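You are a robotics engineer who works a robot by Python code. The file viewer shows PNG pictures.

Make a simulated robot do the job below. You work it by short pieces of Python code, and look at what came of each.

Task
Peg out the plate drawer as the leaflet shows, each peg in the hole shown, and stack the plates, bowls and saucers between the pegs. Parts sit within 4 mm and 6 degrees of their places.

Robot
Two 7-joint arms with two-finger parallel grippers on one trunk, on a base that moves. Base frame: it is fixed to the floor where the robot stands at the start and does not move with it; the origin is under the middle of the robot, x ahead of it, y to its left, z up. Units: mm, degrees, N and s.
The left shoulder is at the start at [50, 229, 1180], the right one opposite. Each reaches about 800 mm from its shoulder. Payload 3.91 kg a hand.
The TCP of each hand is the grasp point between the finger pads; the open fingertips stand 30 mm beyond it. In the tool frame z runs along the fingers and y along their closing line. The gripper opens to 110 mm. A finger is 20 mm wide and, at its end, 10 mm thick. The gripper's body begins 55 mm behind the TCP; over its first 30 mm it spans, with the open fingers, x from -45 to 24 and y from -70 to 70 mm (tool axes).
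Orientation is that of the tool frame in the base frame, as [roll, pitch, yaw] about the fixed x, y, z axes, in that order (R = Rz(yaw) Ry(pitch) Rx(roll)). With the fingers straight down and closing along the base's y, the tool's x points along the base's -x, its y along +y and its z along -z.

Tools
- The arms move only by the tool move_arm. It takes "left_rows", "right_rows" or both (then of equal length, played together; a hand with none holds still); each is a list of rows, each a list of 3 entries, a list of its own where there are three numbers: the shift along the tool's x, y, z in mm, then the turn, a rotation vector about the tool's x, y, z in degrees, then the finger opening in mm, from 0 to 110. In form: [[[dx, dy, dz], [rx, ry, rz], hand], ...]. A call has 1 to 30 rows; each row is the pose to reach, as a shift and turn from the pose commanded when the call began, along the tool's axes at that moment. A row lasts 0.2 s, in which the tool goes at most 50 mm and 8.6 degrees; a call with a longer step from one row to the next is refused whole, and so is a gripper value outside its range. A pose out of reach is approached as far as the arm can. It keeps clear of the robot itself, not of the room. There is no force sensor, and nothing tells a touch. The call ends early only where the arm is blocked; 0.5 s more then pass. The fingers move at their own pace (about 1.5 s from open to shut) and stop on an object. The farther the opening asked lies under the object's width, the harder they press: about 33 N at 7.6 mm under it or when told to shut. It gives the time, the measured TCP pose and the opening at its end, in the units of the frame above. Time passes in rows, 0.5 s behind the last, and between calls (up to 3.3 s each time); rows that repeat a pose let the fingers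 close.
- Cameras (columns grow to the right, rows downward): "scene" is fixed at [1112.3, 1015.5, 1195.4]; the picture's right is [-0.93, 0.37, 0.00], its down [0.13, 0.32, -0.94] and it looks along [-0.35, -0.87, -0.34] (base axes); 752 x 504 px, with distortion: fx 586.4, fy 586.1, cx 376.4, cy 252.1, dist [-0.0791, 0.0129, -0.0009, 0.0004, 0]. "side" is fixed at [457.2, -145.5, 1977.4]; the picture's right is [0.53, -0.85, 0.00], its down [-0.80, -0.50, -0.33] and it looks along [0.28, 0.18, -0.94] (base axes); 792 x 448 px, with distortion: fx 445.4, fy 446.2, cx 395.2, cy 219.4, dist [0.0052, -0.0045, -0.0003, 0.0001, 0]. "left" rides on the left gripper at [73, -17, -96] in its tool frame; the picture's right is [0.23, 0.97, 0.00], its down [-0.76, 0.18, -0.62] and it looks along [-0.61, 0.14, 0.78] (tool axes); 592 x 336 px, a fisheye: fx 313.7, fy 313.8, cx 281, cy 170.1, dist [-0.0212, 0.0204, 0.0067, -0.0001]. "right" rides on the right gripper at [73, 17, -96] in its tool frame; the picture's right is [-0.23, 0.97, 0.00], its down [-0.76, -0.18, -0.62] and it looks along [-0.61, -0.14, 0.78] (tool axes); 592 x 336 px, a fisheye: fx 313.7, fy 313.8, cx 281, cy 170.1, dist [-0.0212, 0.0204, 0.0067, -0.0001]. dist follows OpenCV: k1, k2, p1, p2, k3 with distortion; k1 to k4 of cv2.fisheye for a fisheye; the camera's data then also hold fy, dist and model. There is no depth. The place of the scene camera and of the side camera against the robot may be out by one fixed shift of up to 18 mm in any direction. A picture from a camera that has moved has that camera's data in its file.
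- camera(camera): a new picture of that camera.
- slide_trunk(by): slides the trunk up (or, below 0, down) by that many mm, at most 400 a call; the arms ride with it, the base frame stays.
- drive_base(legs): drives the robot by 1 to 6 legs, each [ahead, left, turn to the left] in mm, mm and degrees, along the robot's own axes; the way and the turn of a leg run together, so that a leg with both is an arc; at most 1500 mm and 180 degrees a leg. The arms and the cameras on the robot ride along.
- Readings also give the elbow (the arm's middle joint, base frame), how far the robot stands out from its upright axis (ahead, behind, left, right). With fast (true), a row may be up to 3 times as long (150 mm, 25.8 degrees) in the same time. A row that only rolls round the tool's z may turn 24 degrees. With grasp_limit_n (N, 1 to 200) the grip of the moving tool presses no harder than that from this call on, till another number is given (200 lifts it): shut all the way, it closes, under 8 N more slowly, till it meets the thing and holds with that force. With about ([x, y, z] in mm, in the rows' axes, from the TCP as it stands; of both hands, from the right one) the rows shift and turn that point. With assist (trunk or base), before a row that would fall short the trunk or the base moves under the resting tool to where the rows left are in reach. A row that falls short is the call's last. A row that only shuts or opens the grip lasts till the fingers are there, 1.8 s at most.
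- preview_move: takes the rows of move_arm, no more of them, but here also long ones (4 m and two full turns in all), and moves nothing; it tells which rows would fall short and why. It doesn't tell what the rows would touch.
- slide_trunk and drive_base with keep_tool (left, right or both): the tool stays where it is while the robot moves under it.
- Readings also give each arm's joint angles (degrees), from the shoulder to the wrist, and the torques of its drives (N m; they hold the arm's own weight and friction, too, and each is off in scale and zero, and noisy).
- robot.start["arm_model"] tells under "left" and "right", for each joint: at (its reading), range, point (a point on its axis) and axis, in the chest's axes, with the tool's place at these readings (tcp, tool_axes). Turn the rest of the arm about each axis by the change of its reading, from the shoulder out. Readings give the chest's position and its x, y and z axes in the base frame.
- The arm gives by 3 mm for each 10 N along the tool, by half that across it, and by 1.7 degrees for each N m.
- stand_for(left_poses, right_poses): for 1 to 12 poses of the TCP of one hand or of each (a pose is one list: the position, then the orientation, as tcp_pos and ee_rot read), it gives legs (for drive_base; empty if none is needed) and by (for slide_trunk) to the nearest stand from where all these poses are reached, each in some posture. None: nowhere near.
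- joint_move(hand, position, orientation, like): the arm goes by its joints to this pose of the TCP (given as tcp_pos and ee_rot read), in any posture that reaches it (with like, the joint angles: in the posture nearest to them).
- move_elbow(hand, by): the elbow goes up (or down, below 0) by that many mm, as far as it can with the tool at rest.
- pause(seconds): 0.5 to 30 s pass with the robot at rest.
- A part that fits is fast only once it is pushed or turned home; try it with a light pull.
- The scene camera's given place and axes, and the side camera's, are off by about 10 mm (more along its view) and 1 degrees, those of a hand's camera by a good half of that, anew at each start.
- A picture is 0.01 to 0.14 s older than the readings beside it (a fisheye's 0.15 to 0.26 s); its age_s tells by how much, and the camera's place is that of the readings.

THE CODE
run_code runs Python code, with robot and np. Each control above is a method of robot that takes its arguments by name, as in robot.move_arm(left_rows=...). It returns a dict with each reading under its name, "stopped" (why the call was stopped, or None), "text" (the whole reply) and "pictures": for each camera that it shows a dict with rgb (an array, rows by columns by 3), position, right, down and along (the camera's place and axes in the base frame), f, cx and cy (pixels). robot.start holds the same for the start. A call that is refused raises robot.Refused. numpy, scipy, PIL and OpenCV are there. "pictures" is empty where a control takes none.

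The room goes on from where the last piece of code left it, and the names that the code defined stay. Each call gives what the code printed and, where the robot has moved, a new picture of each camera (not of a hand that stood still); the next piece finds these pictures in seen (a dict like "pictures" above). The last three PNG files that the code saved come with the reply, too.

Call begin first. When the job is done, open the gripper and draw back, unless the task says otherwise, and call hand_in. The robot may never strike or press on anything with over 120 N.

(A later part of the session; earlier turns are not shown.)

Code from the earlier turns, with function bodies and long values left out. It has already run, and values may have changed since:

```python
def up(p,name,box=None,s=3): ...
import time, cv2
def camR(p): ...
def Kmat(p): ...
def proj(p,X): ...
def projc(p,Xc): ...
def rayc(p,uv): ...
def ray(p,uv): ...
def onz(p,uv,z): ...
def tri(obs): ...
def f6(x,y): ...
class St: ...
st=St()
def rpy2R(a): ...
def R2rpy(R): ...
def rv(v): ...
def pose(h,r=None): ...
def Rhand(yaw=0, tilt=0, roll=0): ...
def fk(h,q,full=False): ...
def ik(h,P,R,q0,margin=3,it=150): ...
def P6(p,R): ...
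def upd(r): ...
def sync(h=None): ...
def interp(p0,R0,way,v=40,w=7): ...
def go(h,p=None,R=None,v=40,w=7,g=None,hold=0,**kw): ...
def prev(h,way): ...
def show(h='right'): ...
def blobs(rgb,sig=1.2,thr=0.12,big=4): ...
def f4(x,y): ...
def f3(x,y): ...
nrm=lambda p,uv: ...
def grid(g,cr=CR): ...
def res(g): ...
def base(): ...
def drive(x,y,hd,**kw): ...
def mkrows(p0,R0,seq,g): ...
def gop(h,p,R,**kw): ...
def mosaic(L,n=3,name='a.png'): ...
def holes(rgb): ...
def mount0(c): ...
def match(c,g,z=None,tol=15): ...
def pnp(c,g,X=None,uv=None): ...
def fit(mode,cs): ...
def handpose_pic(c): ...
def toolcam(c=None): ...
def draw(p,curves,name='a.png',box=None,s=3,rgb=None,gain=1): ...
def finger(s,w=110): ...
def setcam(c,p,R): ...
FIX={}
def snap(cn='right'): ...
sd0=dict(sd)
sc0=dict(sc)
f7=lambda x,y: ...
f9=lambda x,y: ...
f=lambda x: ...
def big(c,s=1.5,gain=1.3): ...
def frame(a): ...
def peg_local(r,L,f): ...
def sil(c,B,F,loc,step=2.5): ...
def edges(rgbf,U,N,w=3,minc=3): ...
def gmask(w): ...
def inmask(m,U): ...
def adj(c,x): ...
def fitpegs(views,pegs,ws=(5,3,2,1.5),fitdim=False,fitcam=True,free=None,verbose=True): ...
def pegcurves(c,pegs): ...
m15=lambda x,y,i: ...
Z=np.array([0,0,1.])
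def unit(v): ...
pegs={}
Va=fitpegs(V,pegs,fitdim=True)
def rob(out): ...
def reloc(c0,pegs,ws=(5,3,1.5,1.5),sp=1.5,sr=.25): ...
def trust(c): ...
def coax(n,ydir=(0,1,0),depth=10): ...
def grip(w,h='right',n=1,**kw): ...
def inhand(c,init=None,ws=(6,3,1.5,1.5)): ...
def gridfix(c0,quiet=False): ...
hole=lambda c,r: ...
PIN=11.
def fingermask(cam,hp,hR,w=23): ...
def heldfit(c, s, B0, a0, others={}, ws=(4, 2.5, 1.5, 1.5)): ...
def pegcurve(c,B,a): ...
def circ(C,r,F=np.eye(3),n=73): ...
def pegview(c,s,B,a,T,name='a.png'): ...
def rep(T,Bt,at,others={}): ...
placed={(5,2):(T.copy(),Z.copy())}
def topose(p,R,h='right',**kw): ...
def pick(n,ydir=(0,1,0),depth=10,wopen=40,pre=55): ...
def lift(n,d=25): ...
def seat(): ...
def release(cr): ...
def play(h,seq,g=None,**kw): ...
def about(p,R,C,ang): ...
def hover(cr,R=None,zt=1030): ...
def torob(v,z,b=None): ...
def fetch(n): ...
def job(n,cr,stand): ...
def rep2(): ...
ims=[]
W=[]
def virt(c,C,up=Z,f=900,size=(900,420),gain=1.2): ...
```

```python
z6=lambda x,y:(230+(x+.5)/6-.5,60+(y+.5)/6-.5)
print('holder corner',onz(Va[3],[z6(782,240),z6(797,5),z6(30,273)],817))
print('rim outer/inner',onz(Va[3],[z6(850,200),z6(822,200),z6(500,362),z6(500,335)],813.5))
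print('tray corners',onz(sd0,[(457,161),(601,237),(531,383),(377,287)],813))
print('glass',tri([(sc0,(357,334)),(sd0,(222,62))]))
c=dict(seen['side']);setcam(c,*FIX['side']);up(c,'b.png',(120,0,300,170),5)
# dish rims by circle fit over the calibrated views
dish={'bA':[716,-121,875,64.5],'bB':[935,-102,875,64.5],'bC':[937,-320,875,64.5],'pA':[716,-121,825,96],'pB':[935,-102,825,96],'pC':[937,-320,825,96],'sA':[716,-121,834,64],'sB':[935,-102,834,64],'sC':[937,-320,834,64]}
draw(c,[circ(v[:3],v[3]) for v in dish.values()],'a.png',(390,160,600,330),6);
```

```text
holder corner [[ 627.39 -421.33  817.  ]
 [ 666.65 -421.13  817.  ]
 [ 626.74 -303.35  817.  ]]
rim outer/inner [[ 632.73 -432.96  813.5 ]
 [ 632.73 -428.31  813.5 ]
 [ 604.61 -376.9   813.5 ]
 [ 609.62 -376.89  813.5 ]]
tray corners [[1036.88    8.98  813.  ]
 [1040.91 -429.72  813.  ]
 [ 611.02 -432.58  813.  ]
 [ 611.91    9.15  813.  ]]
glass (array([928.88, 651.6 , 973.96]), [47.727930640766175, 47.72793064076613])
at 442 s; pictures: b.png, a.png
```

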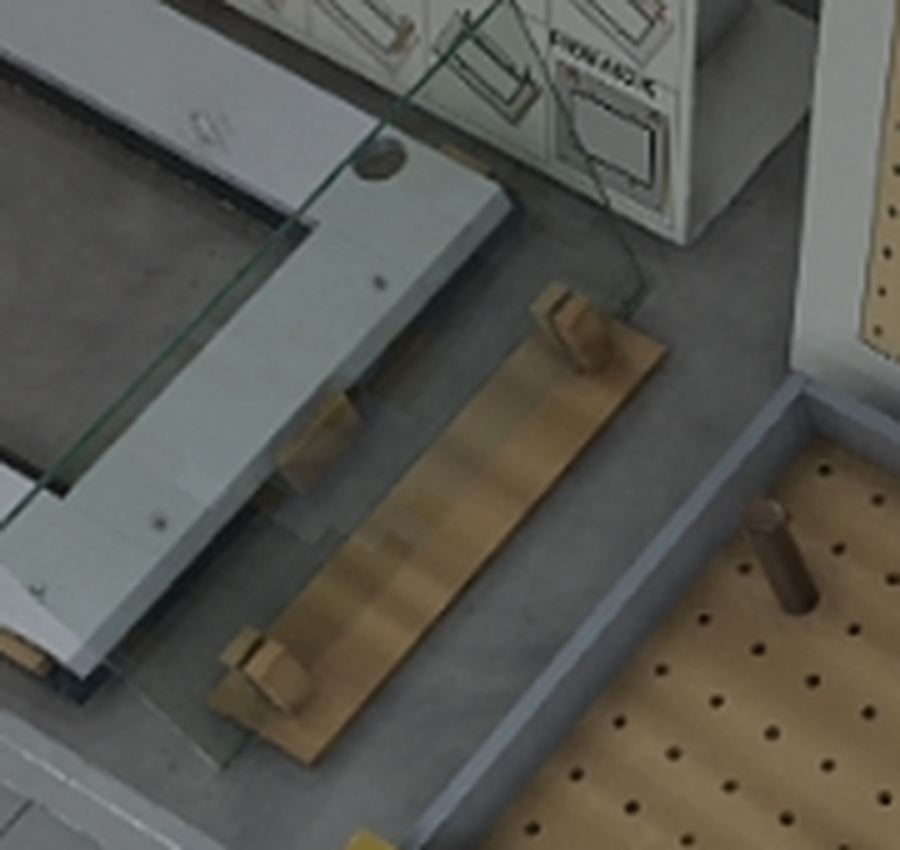

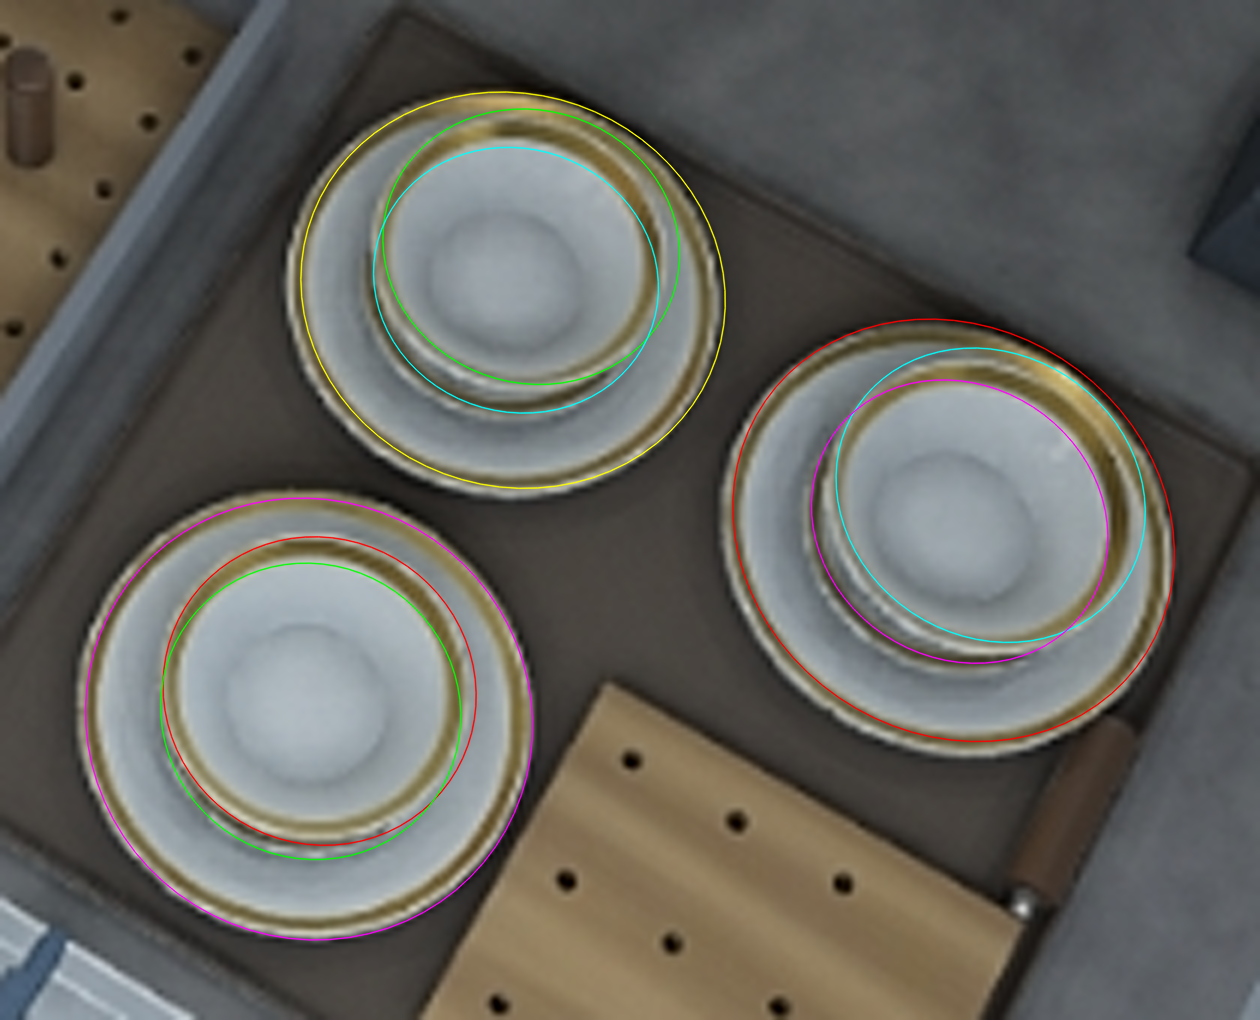

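```python
print('glass',tri([(sc0,(357,334)),(sd0,(222,0))]))
go('right',[530,-138,920],Rhand(0,45));sync()
gop('right',[520,-60,1040],Rhand(0,5));sync();show()
drive(100,100,10);drive(235,-150,25);show()
B,a=pegs['lie'];print(B,a)
Rl=rv([-8,0,0])@Rhand(0,0);print(Rl)
Cg=B+a*24
pg=Cg-Rl[:,2]*(30-2.6)
print(pg,'right tip inner',pg+Rl@[0,-12,30],'left tip outer',pg+Rl@[0,27,30])
topose(pg-Rl[:,2]*130,Rl,g=34);gop('right',pg-Rl[:,2]*35,Rl,v=20,hold=3);show()
c=reloc(snap(),pegs);trust(c);draw(c,pegcurves(c,pegs),'a.png',(130,0,450,290),3,gain=1.3);
```

```text
glass (array([1012.93,  741.15, 1036.75]), [0.7169953558054359, 0.7169953558055483])
right [ 521.   -57.7 1039.5] [179.9, 5.0, -179.8] g 109.7 err [0. 0. 0.] [0. 0. 0.] q [62.5, 55.3, -44.3, 89.7, -108.6, 107.0, -155.8] elb [241.2, -159.3, 1124.2]
base [104.2 101.6  10.3] [103.5, 104.0, 1197.0] [542.0, 295.0, 566.0, 547.0]
base [ 237.3 -146.9   25.3] [234.8, -150.1, 1198.2] [542.0, 295.0, 566.0, 547.0]
right [ 850.2 -273.1 1038.7] [179.8, 5.1, -154.4] g 109.7 err [0. 0. 0.] [0. 0. 0.] q [62.4, 55.4, -44.3, 89.7, -108.7, 106.9, -155.9] elb [640.2, -487.2, 1123.7]
[ 809.5  -416.67  815.92] [ 1.   -0.   -0.01]
[[-1.    0.    0.  ]
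 [ 0.    0.99 -0.14]
 [ 0.   -0.14 -0.99]]
[ 833.5  -412.9   842.87] right tip inner [ 833.5  -428.96  814.83] left tip outer [ 833.5  -390.34  809.4 ]
right [ 833.4 -408.   877.7] [-172.1, 0.0, 179.9] g 34.6 err [-0.1   0.03  0.18] [ 0.1 -0.  -0.1] q [42.6, 68.0, -51.5, 85.1, -111.8, 87.1, -141.4] elb [590.2, -545.0, 1113.1]
reloc n 132 rms 0.75 d [ 0.3  -0.13 -0.13 -0.01  0.01  0.05] hand-cmd [ 0.34 -0.65 -0.46] [ 0.06  0.04 -0.03]
at 455 s; pictures: scene, right, left, side, a.png
```

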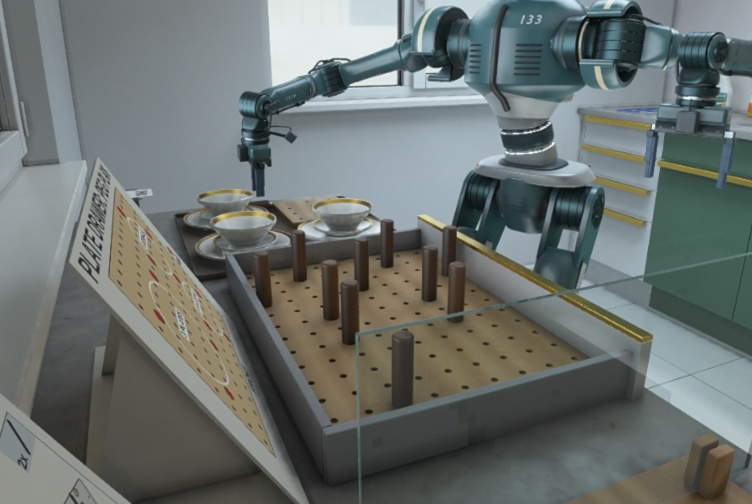

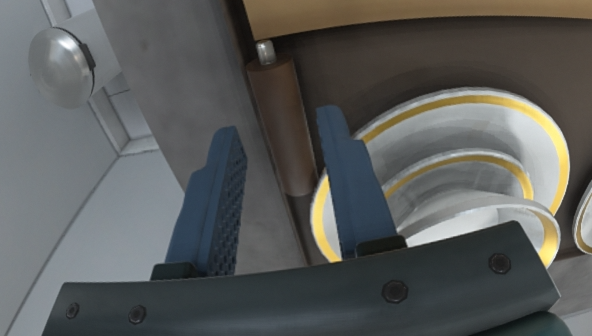

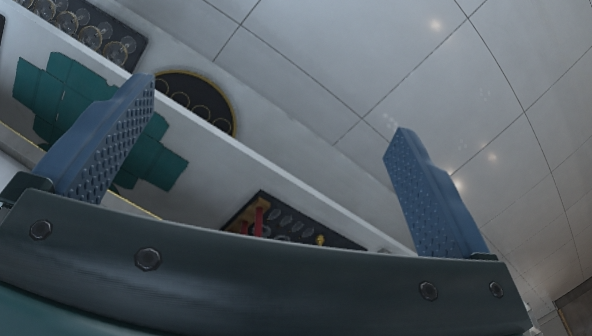

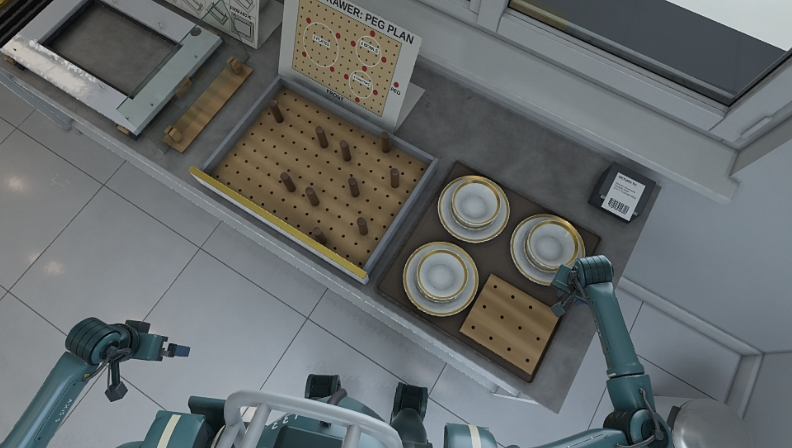

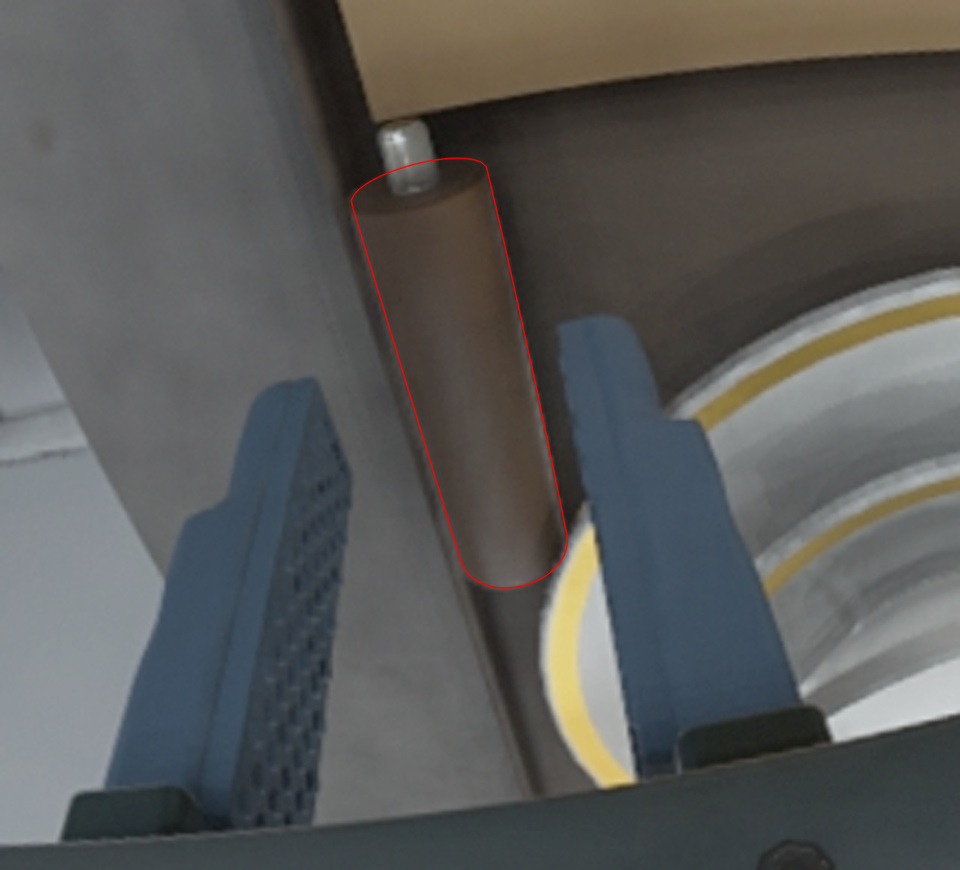

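```python
go('right',pg-Rl[:,2]*6,Rl,v=8,hold=2);c=reloc(snap(),pegs);trust(c)
go('right',pg,Rl,v=2,hold=2);c=reloc(snap(),pegs);print('off',Rl.T@(c['hp']-pg));show()
i1=draw(c,pegcurves(c,pegs),None,(170,20,400,250),3,gain=1.3)
grip(0);show();c2=snap()
go('right',pg+[0,-1,8],Rl,v=2,hold=2);show();c3=snap()
mosaic([i1,draw(c3,pegcurves(c3,pegs),None,(170,20,400,250),3,gain=1.3)],2)
```

```text
reloc n 144 rms 0.57 d [ 0.15 -1.58 -0.04 -0.09  0.1   0.08] hand-cmd [-0.71 -0.72  0.86] [-0.01  0.03 -0.04]
reloc n 149 rms 0.58 d [ 0.73  0.1  -0.58  0.01  0.06  0.11] hand-cmd [ 0.7  -0.24 -0.78] [ 0.16 -0.04  0.  ]
off [-0.7  -0.13  0.81]
right [ 832.3 -411.9  843.3] [-172.2, 0.1, 179.9] g 34.6 err [-1.2   1.    0.43] [ 0.2 -0.1 -0.1] q [40.0, 66.3, -52.9, 81.7, -113.1, 82.4, -142.3] elb [586.1, -546.5, 1101.0]
right [ 832.2 -412.   843.3] [-172.2, 0.1, 179.9] g 22.5 err [-1.3   0.9   0.43] [ 0.2 -0.1 -0.1] q [40.0, 66.3, -52.9, 81.8, -113.1, 82.4, -142.3] elb [586.1, -546.5, 1101.0]
right [ 833.1 -412.1  850.9] [-172.0, -0.1, 179.6] g 22.5 err [-0.4   1.8   0.03] [ 0.   0.1 -0.4] q [40.6, 66.7, -52.6, 82.3, -112.8, 83.6, -142.1] elb [586.7, -546.3, 1101.8]
at 460 s; pictures: scene, right, side, a.png
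```

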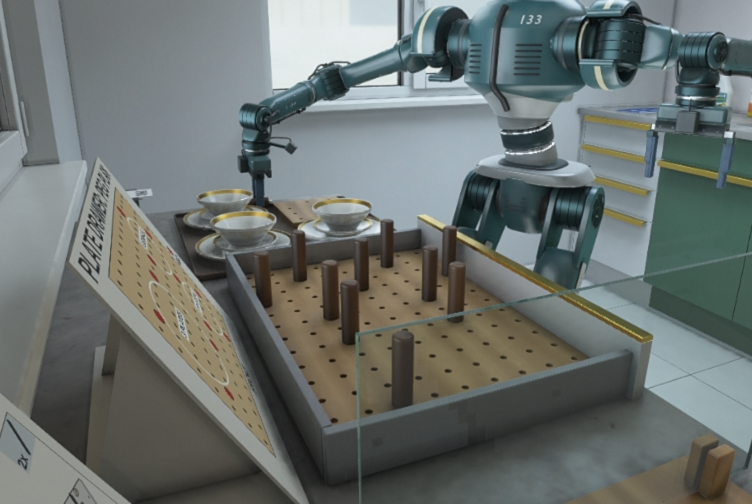

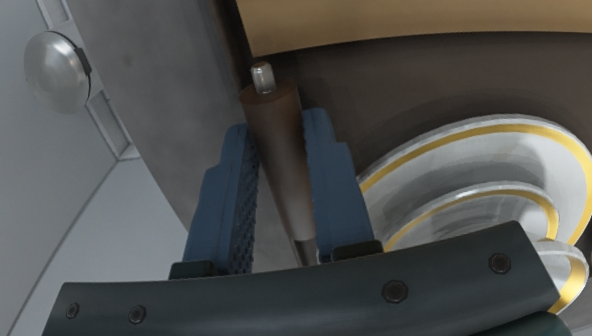

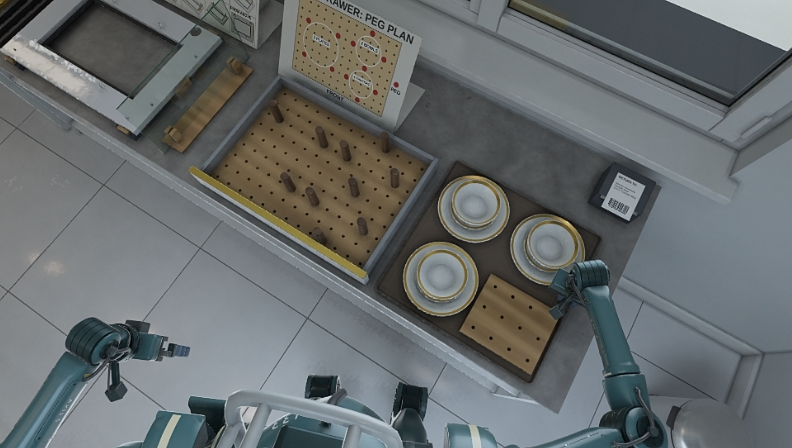

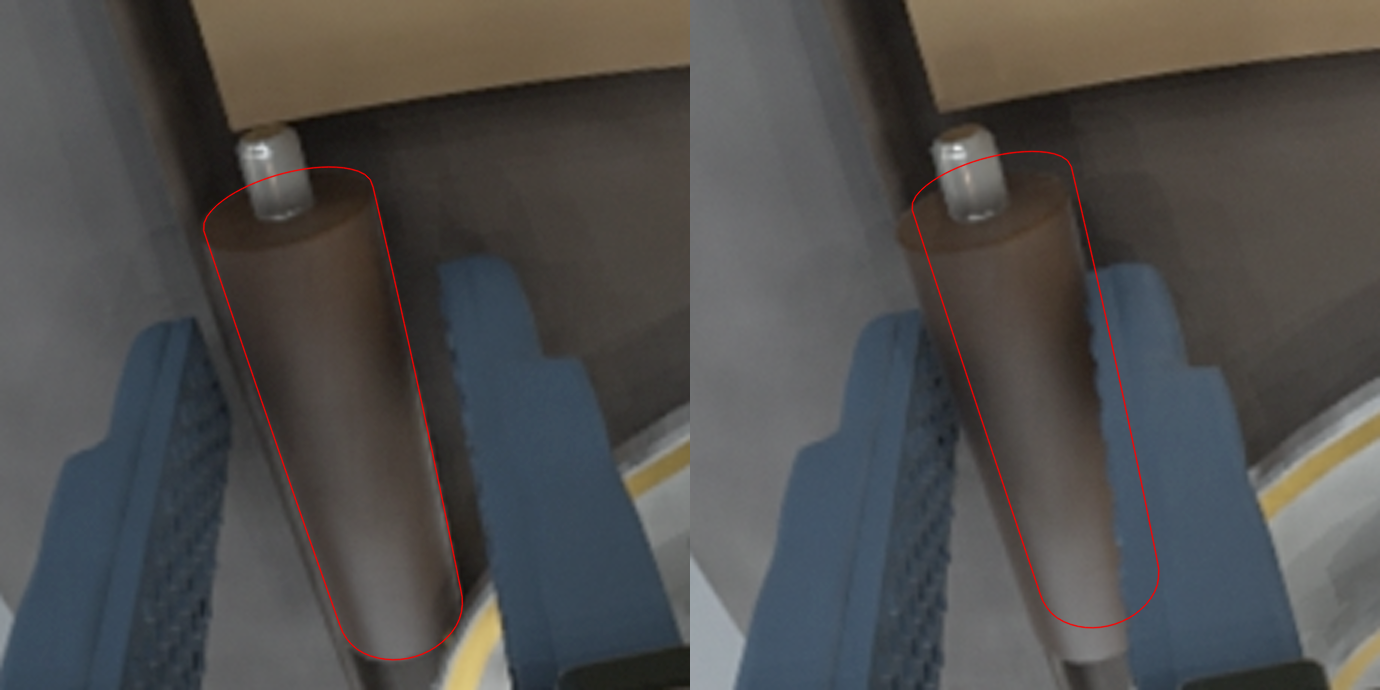

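```python
B,a=pegs.pop('lie');st.Bt=c['hR'].T@(B-c['hp']);st.at=c['hR'].T@a;print(st.Bt,st.at)
go('right',pg+[0,-3,30],Rl,v=6);go('right',[825,-415,990],Rl,v=20)
topose([780,-300,1010],Rhand(-30,0),v=25)
topose([780,-280,1010],Rhand(-110,0),v=25,w=6);show()
drive(220,470,25);show()
Rp=Rhand(-180,0)
pp=np.array([850,455,832.])-Rp@st.Bt;print(pp)
topose([pp[0],pp[1],1000],Rp,v=25,w=6);gop('right',pp+Z*25,Rp,v=15,hold=2);show()
c=gridfix(snap());trust(c)
Bw,aw=c['hp']+c['hR']@st.Bt,c['hR']@st.at;print(Bw,aw)
draw(c,[pegcurve(c,Bw,aw)],'a.png',None,2,gain=1.2);
```

```text
[24.72  0.08 26.38] [-1.   -0.    0.01]
right [ 778.6 -280.3 1009.5] [-179.9, 0.0, 70.0] g 22.5 err [-1.4 -0.3 -0.5] [ 0.03  0.09 -0.  ] q [56.2, 62.8, -46.5, 104.3, -101.4, 105.7, -10.3] elb [617.5, -518.6, 1124.1]
base [213.2 478.1  25.5] [212.9, 477.3, 1196.3] [527.0, 295.0, 566.0, 569.0]
right [ 758.   348.6 1007.6] [-179.8, 0.0, 70.2] g 22.5 err [0. 0. 0.] [0. 0. 0.] q [56.2, 62.8, -46.5, 104.3, -101.4, 105.7, -10.5] elb [596.7, 108.1, 1119.9]
[825.28 455.08 858.38]
right [825.6 454.6 882.5] [179.9, 0.1, 0.0] g 22.5 err [ 0.32 -0.48 -0.88] [-0.1  0.1  0. ] q [60.4, 39.7, -63.6, 73.8, -113.2, 89.8, 54.3] elb [636.0, 221.3, 1082.8]
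grid n 27 e 0.13 hand-read [-0.09 -1.16 -1.02] hand-cmd [ 0.24 -1.63 -1.9 ]
[850.16 453.36 855.03] [-1.    0.   -0.01]
at 478 s; pictures: scene, right, left, side, a.png
```

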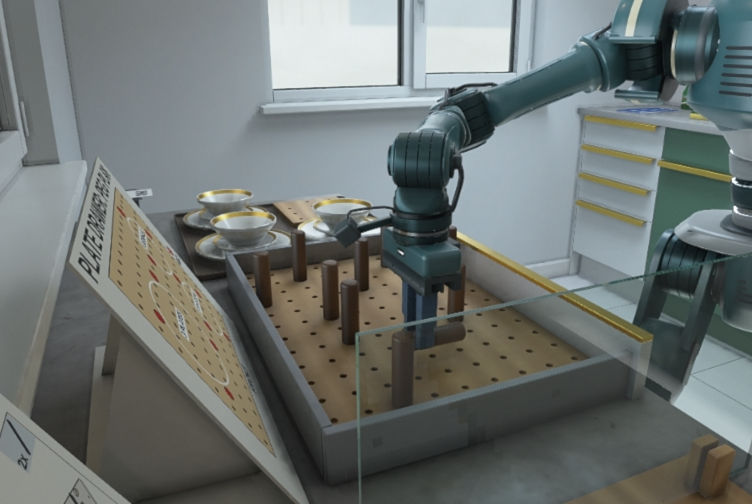

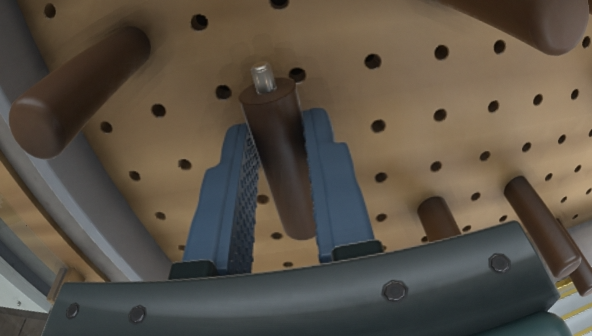

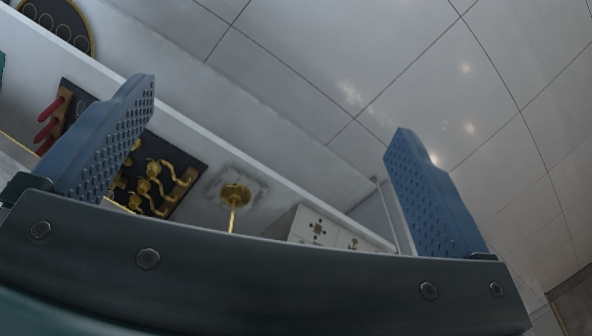

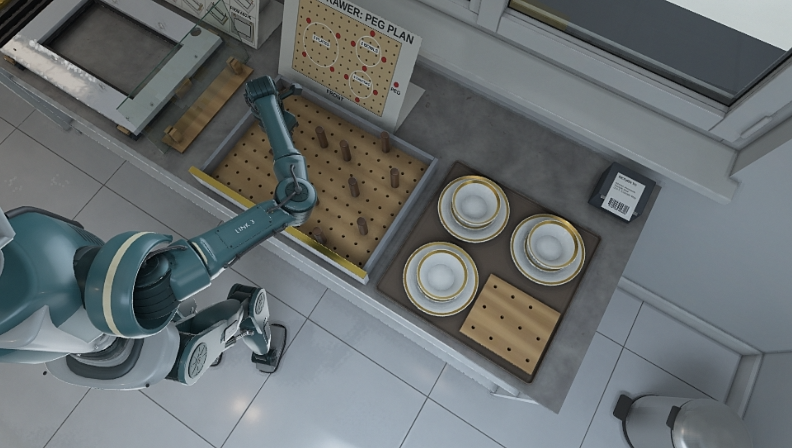

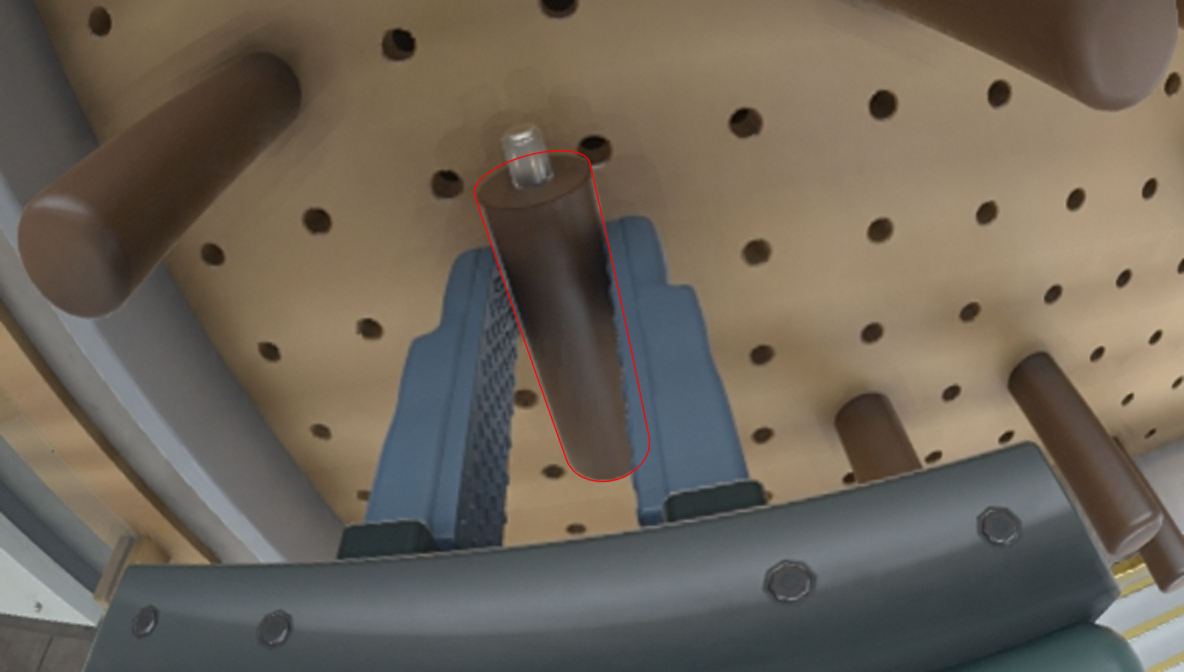

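```python
def hR_t(t): return Rhand(0,t,180)
print(np.allclose(hR_t(0),Rp,atol=1e-6))
def regr(t,x,zc): 
    R=hR_t(t);return np.array([x-22*np.sin(np.radians(t)),455,zc+30*np.cos(np.radians(t))+10*np.sin(np.radians(t))]),R
way=[regr(0,805,827),regr(25,795,826),regr(50,787,825)]
print(prev('right',[(pp,Rp)]+way))
go('right',pp-Z*.7,Rp,v=4,hold=2);c=gridfix(snap());print(c['hp']+c['hR']@st.Bt)
grip(34)
c=gridfix(snap());trust(c)
for p,R in way: go('right',p,R,v=8,w=4,hold=1)
show();c=gridfix(snap());trust(c);s=snap('scene')
pk={'k':(np.array([850,455,832.]),np.array([-1.,0,0]))}
fitpegs([c],pk,ws=(6,3,2),fitcam=False,verbose=False);print(pk)
draw(c,[pegcurve(c,*pk['k'])],'a.png',None,2,gain=1.2);
```

```text
True
every row is in reach
grid n 24 e 0.12 hand-read [ 0.25 -0.65 -0.66] hand-cmd [0.88 0.78 2.56]
[850.81 455.8  833.79]
grid n 22 e 0.12 hand-read [ 0.15 -0.52 -0.64] hand-cmd [0.48 1.01 2.28]
right [769.5 455.7 852.6] [-179.8, -49.9, -0.3] g 33.4 err [-0.65  0.7   0.66] [ 0.13  0.1  -0.15] q [79.5, 43.7, -121.9, 109.4, -164.1, 76.2, 122.3] elb [648.6, 207.3, 1146.8]
grid n 19 e 0.11 hand-read [2.06 0.02 1.74] hand-cmd [1.41 0.72 2.4 ]
{'k': (array([849.44, 457.65, 832.15]), array([-1.  , -0.04,  0.07]))}
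at 485 s; pictures: scene, right, side, a.png
```

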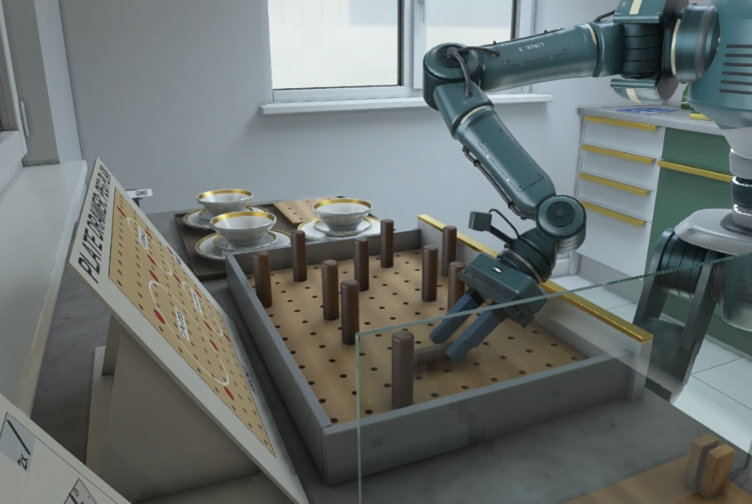

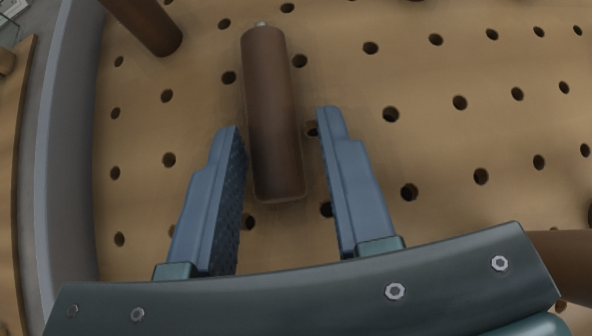

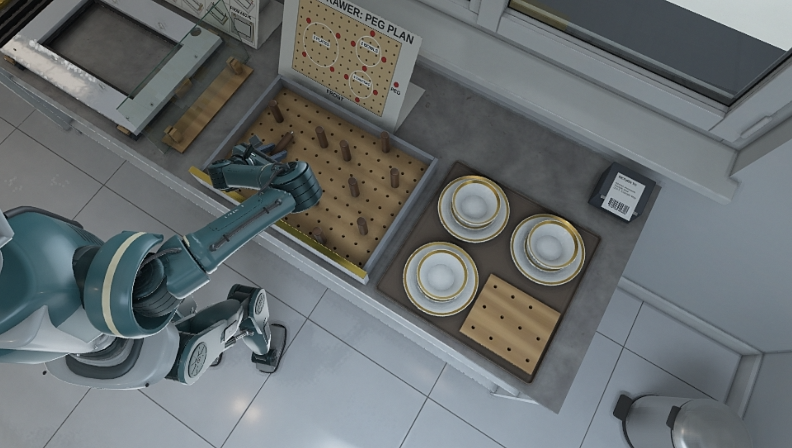

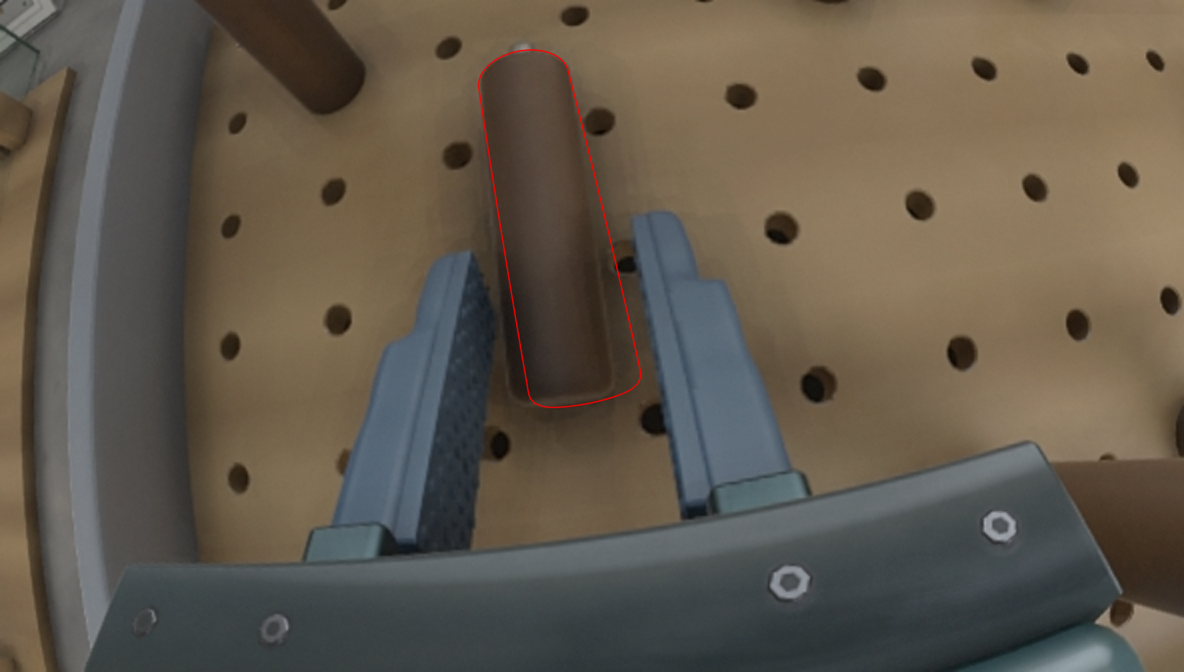

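```python
pk={'k':(np.array([850,458.5,832.]),np.array([-1.,0,0]))}
fitpegs([c],pk,ws=(3,2),fitcam=False,verbose=False);print(pk)
p,R=regr(50,787,823);p[1]=458
gop('right',p,R,v=2,hold=2);c=gridfix(snap());trust(c)
grip(0);show();c=gridfix(snap());trust(c)
pk={'k':(np.array([850,c['hp'][1],832.]),np.array([-1.,0,0]))}
fitpegs([c],pk,ws=(3,2,1.5),fitcam=False,verbose=False);print(pk)
B,a=pk['k'];i1=draw(c,[pegcurve(c,B,a)],None,(170,0,400,250),3,gain=1.3)
st.Bt=c['hR'].T@(B-c['hp']);st.at=c['hR'].T@a;print(st.Bt,st.at)
p,R=st.cmd['right'];go('right',p+Z*10,R,v=4);go('right',p+[10,0,130],R,v=20,hold=1);show()
c=gridfix(snap());mosaic([i1,draw(c,[pegcurve(c,c['hp']+c['hR']@st.Bt,c['hR']@st.at)],None,(170,0,400,250),3,gain=1.3)],2)
```

```text
{'k': (array([849.89, 457.14, 832.53]), array([-1.  ,  0.03, -0.  ]))}
grid n 20 e 0.13 hand-read [ 1.04 -1.05 -1.36] hand-cmd [-0.81 -0.85 -1.11]
right [768.4 458.2 850.4] [179.3, -49.6, 0.3] g 22.4 err [-0.94  1.05  1.56] [-0.18  0.   -0.19] q [79.1, 42.9, -121.6, 108.8, -163.7, 76.6, 121.9] elb [652.3, 214.1, 1142.7]
grid n 21 e 0.13 hand-read [ 1.05 -1.09 -1.31] hand-cmd [ 0.11 -0.05  0.25]
{'k': (array([849.97, 456.91, 832.94]), array([-1.  , -0.  , -0.03]))}
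[39.91  0.05 71.77] [-0.67  0.01 -0.74]
right [778.4 456.1 978.5] [179.4, -49.5, 0.3] g 22.4 err [-1.05 -1.01 -0.59] [-0.13  0.08 -0.11] q [95.7, 50.4, -116.1, 120.7, -148.0, 81.9, 109.5] elb [645.9, 177.1, 1207.3]
grid n 45 e 0.1 hand-read [ 0.28  0.59 -0.82] hand-cmd [-0.77 -0.42 -1.41]
at 490 s; pictures: scene, right, side, a.png
```

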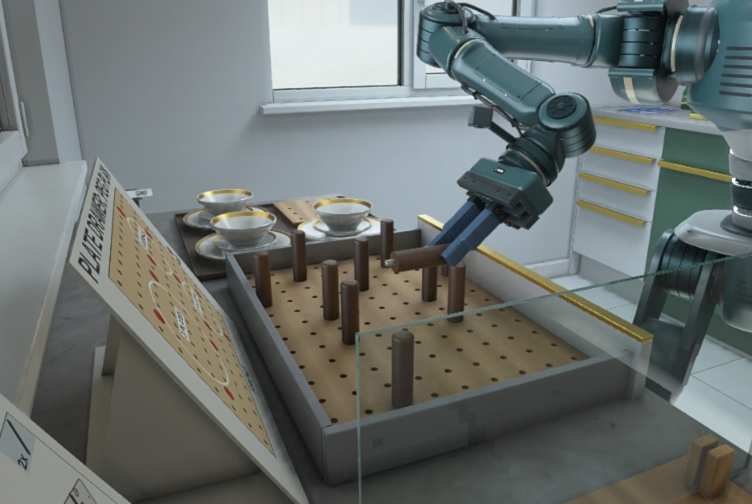

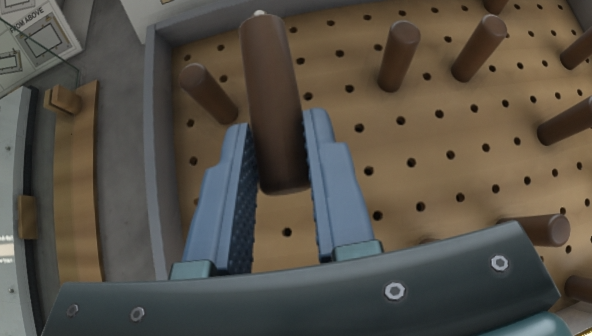

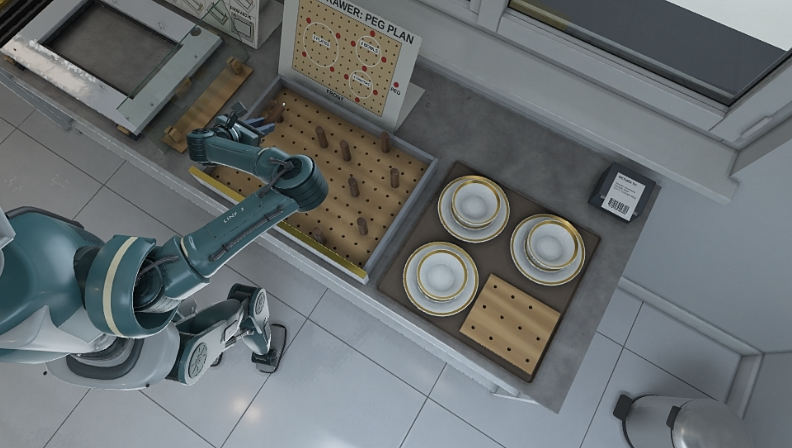

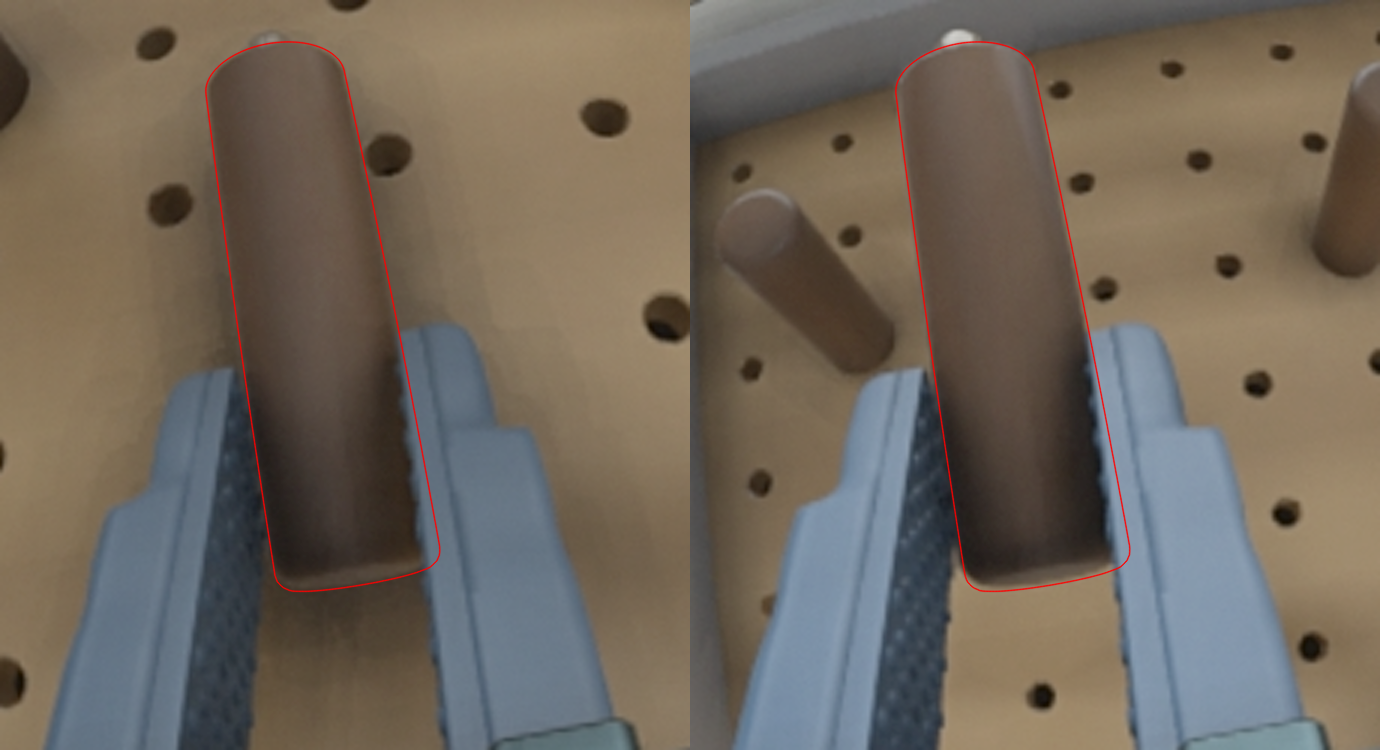

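```python
t=np.radians(49.6);st.at=np.array([-np.sin(np.pi/2-t),0,-np.cos(np.pi/2-t)]);st.Bt=np.array([39.3,0.05,72.4]);print(st.at)
topose([760,470,1040],Rhand(-180,0),v=20,w=5)
topose([740,490,1040],Rhand(-90,0),v=20,w=6)
topose([730,500,1040],Rhand(15,0),v=20,w=6);show()
drive(130,560,20);show()
Ri=Rhand(15,40.4);print(Ri@st.at)
T=hole(1,2);p=T+Z*(PIN+20)-Ri@st.Bt
print(p,prev('right',[([p[0],p[1],1040],Ri),(p,Ri),(p-Z*36,Ri)]))
```

```text
[-0.65  0.   -0.76]
right [ 731.1  501.2 1038.1] [-179.7, -0.3, -164.8] g 22.4 err [ 1.1  1.2 -1.9] [-0.37  0.21  0.2 ] q [99.0, 44.2, -95.6, 97.8, -83.5, 90.1, -116.4] elb [652.7, 212.3, 1226.6]
base [131.  558.6  20.1] [129.7, 560.2, 1192.3] [526.0, 295.0, 566.0, 496.0]
right [ 646.7  532.5 1038.7] [-179.8, -0.2, -170.5] g 22.4 err [0. 0. 0.] [0. 0. 0.] q [99.0, 44.3, -95.6, 98.0, -83.5, 90.0, -116.2] elb [541.9, 250.2, 1228.2]
[-0. -0.  1.]
[702.33 516.31 931.51] every row is in reach
at 502 s; pictures: scene, right, left, side
```

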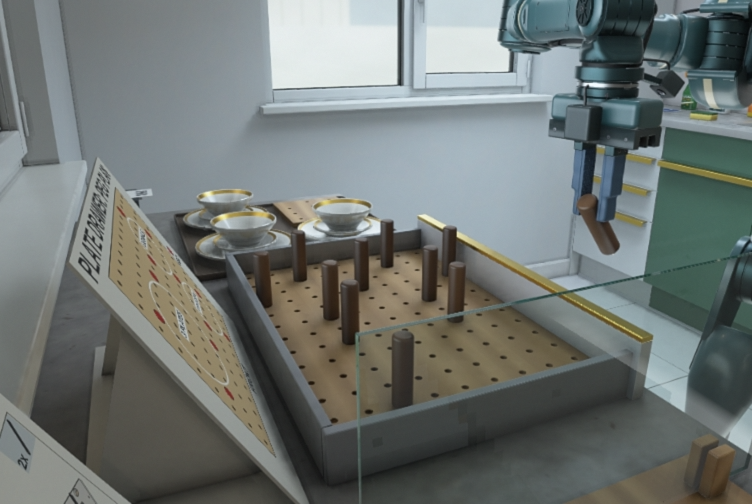

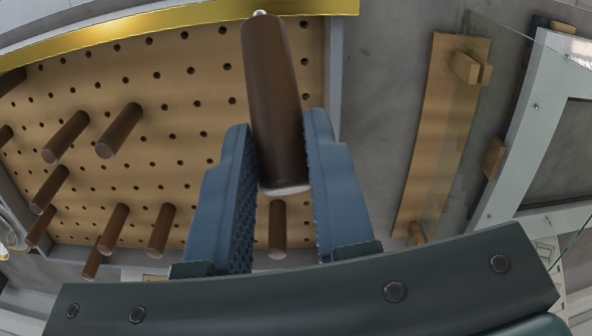

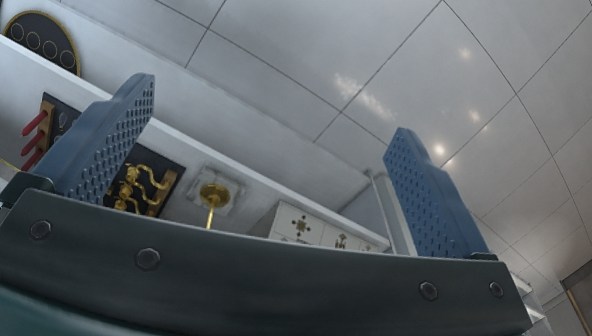

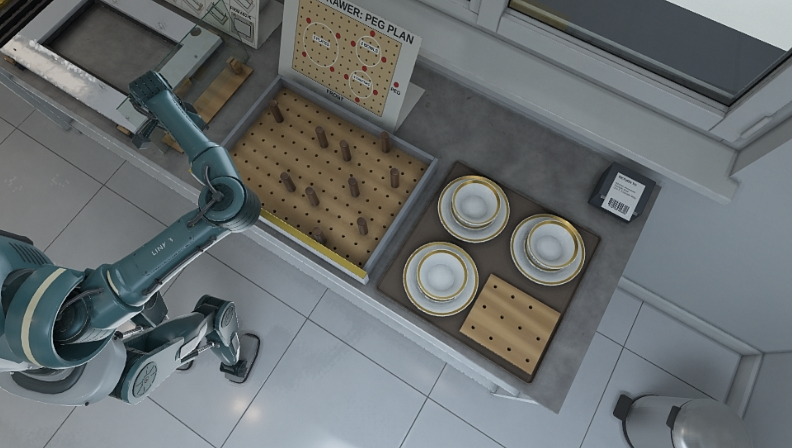

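```python
topose([p[0],p[1],1040],Ri,v=20,w=5);gop('right',p,Ri,v=15,hold=2);show()
c=gridfix(snap());s=snap('scene');trust(c)
for k in range(3):
    B,a,info=heldfit(c,s,st.Bt,st.at,placed);st.Bt,st.at=c['hR'].T@(B-c['hp']),c['hR'].T@a
    print('tip err',B-PIN*a-T,'tilt',np.degrees(a[:2]),'tool',st.Bt,st.at,info)
mosaic([draw(c,[pegcurve(c,B,a),circ(T,4)],None,(170,0,400,220),3,gain=1.3),draw(s,[pegcurve(s,B,a),circ(T,4)],None,(480,230,595,340),6)],2,'b.png')
draw(s,[pegcurve(s,B,a),circ(T,4)],'a.png',(480,160,740,400),4);
```

```text
right [703.1 518.7 933.1] [179.9, 40.2, -165.2] g 22.4 err [0.77 2.39 1.59] [ 0.02  0.21 -0.14] q [85.0, 53.4, -105.7, 112.9, -143.0, 62.1, -96.6] elb [520.2, 205.6, 1169.9]
grid n 16 e 0.07 hand-read [ 0.67 -2.15 -0.98] hand-cmd [1.44 0.24 0.6 ]
tip err [ 2.01  0.48 19.98] tilt [-0.04 -0.18] tool [39.3   0.01 73.24] [-0.65 -0.   -0.76] (191, 102, np.float64(0.66), array([-0.17, -0.24]))
tip err [ 2.04  0.49 19.96] tilt [-0.08 -0.19] tool [39.29  0.01 73.26] [-0.65 -0.   -0.76] (191, 102, np.float64(0.65), array([-0.17, -0.24]))
tip err [ 2.04  0.49 19.96] tilt [-0.08 -0.19] tool [39.29  0.01 73.26] [-0.65 -0.   -0.76] (191, 102, np.float64(0.65), array([-0.17, -0.24]))
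at 506 s; pictures: scene, right, side, b.png, a.png
```

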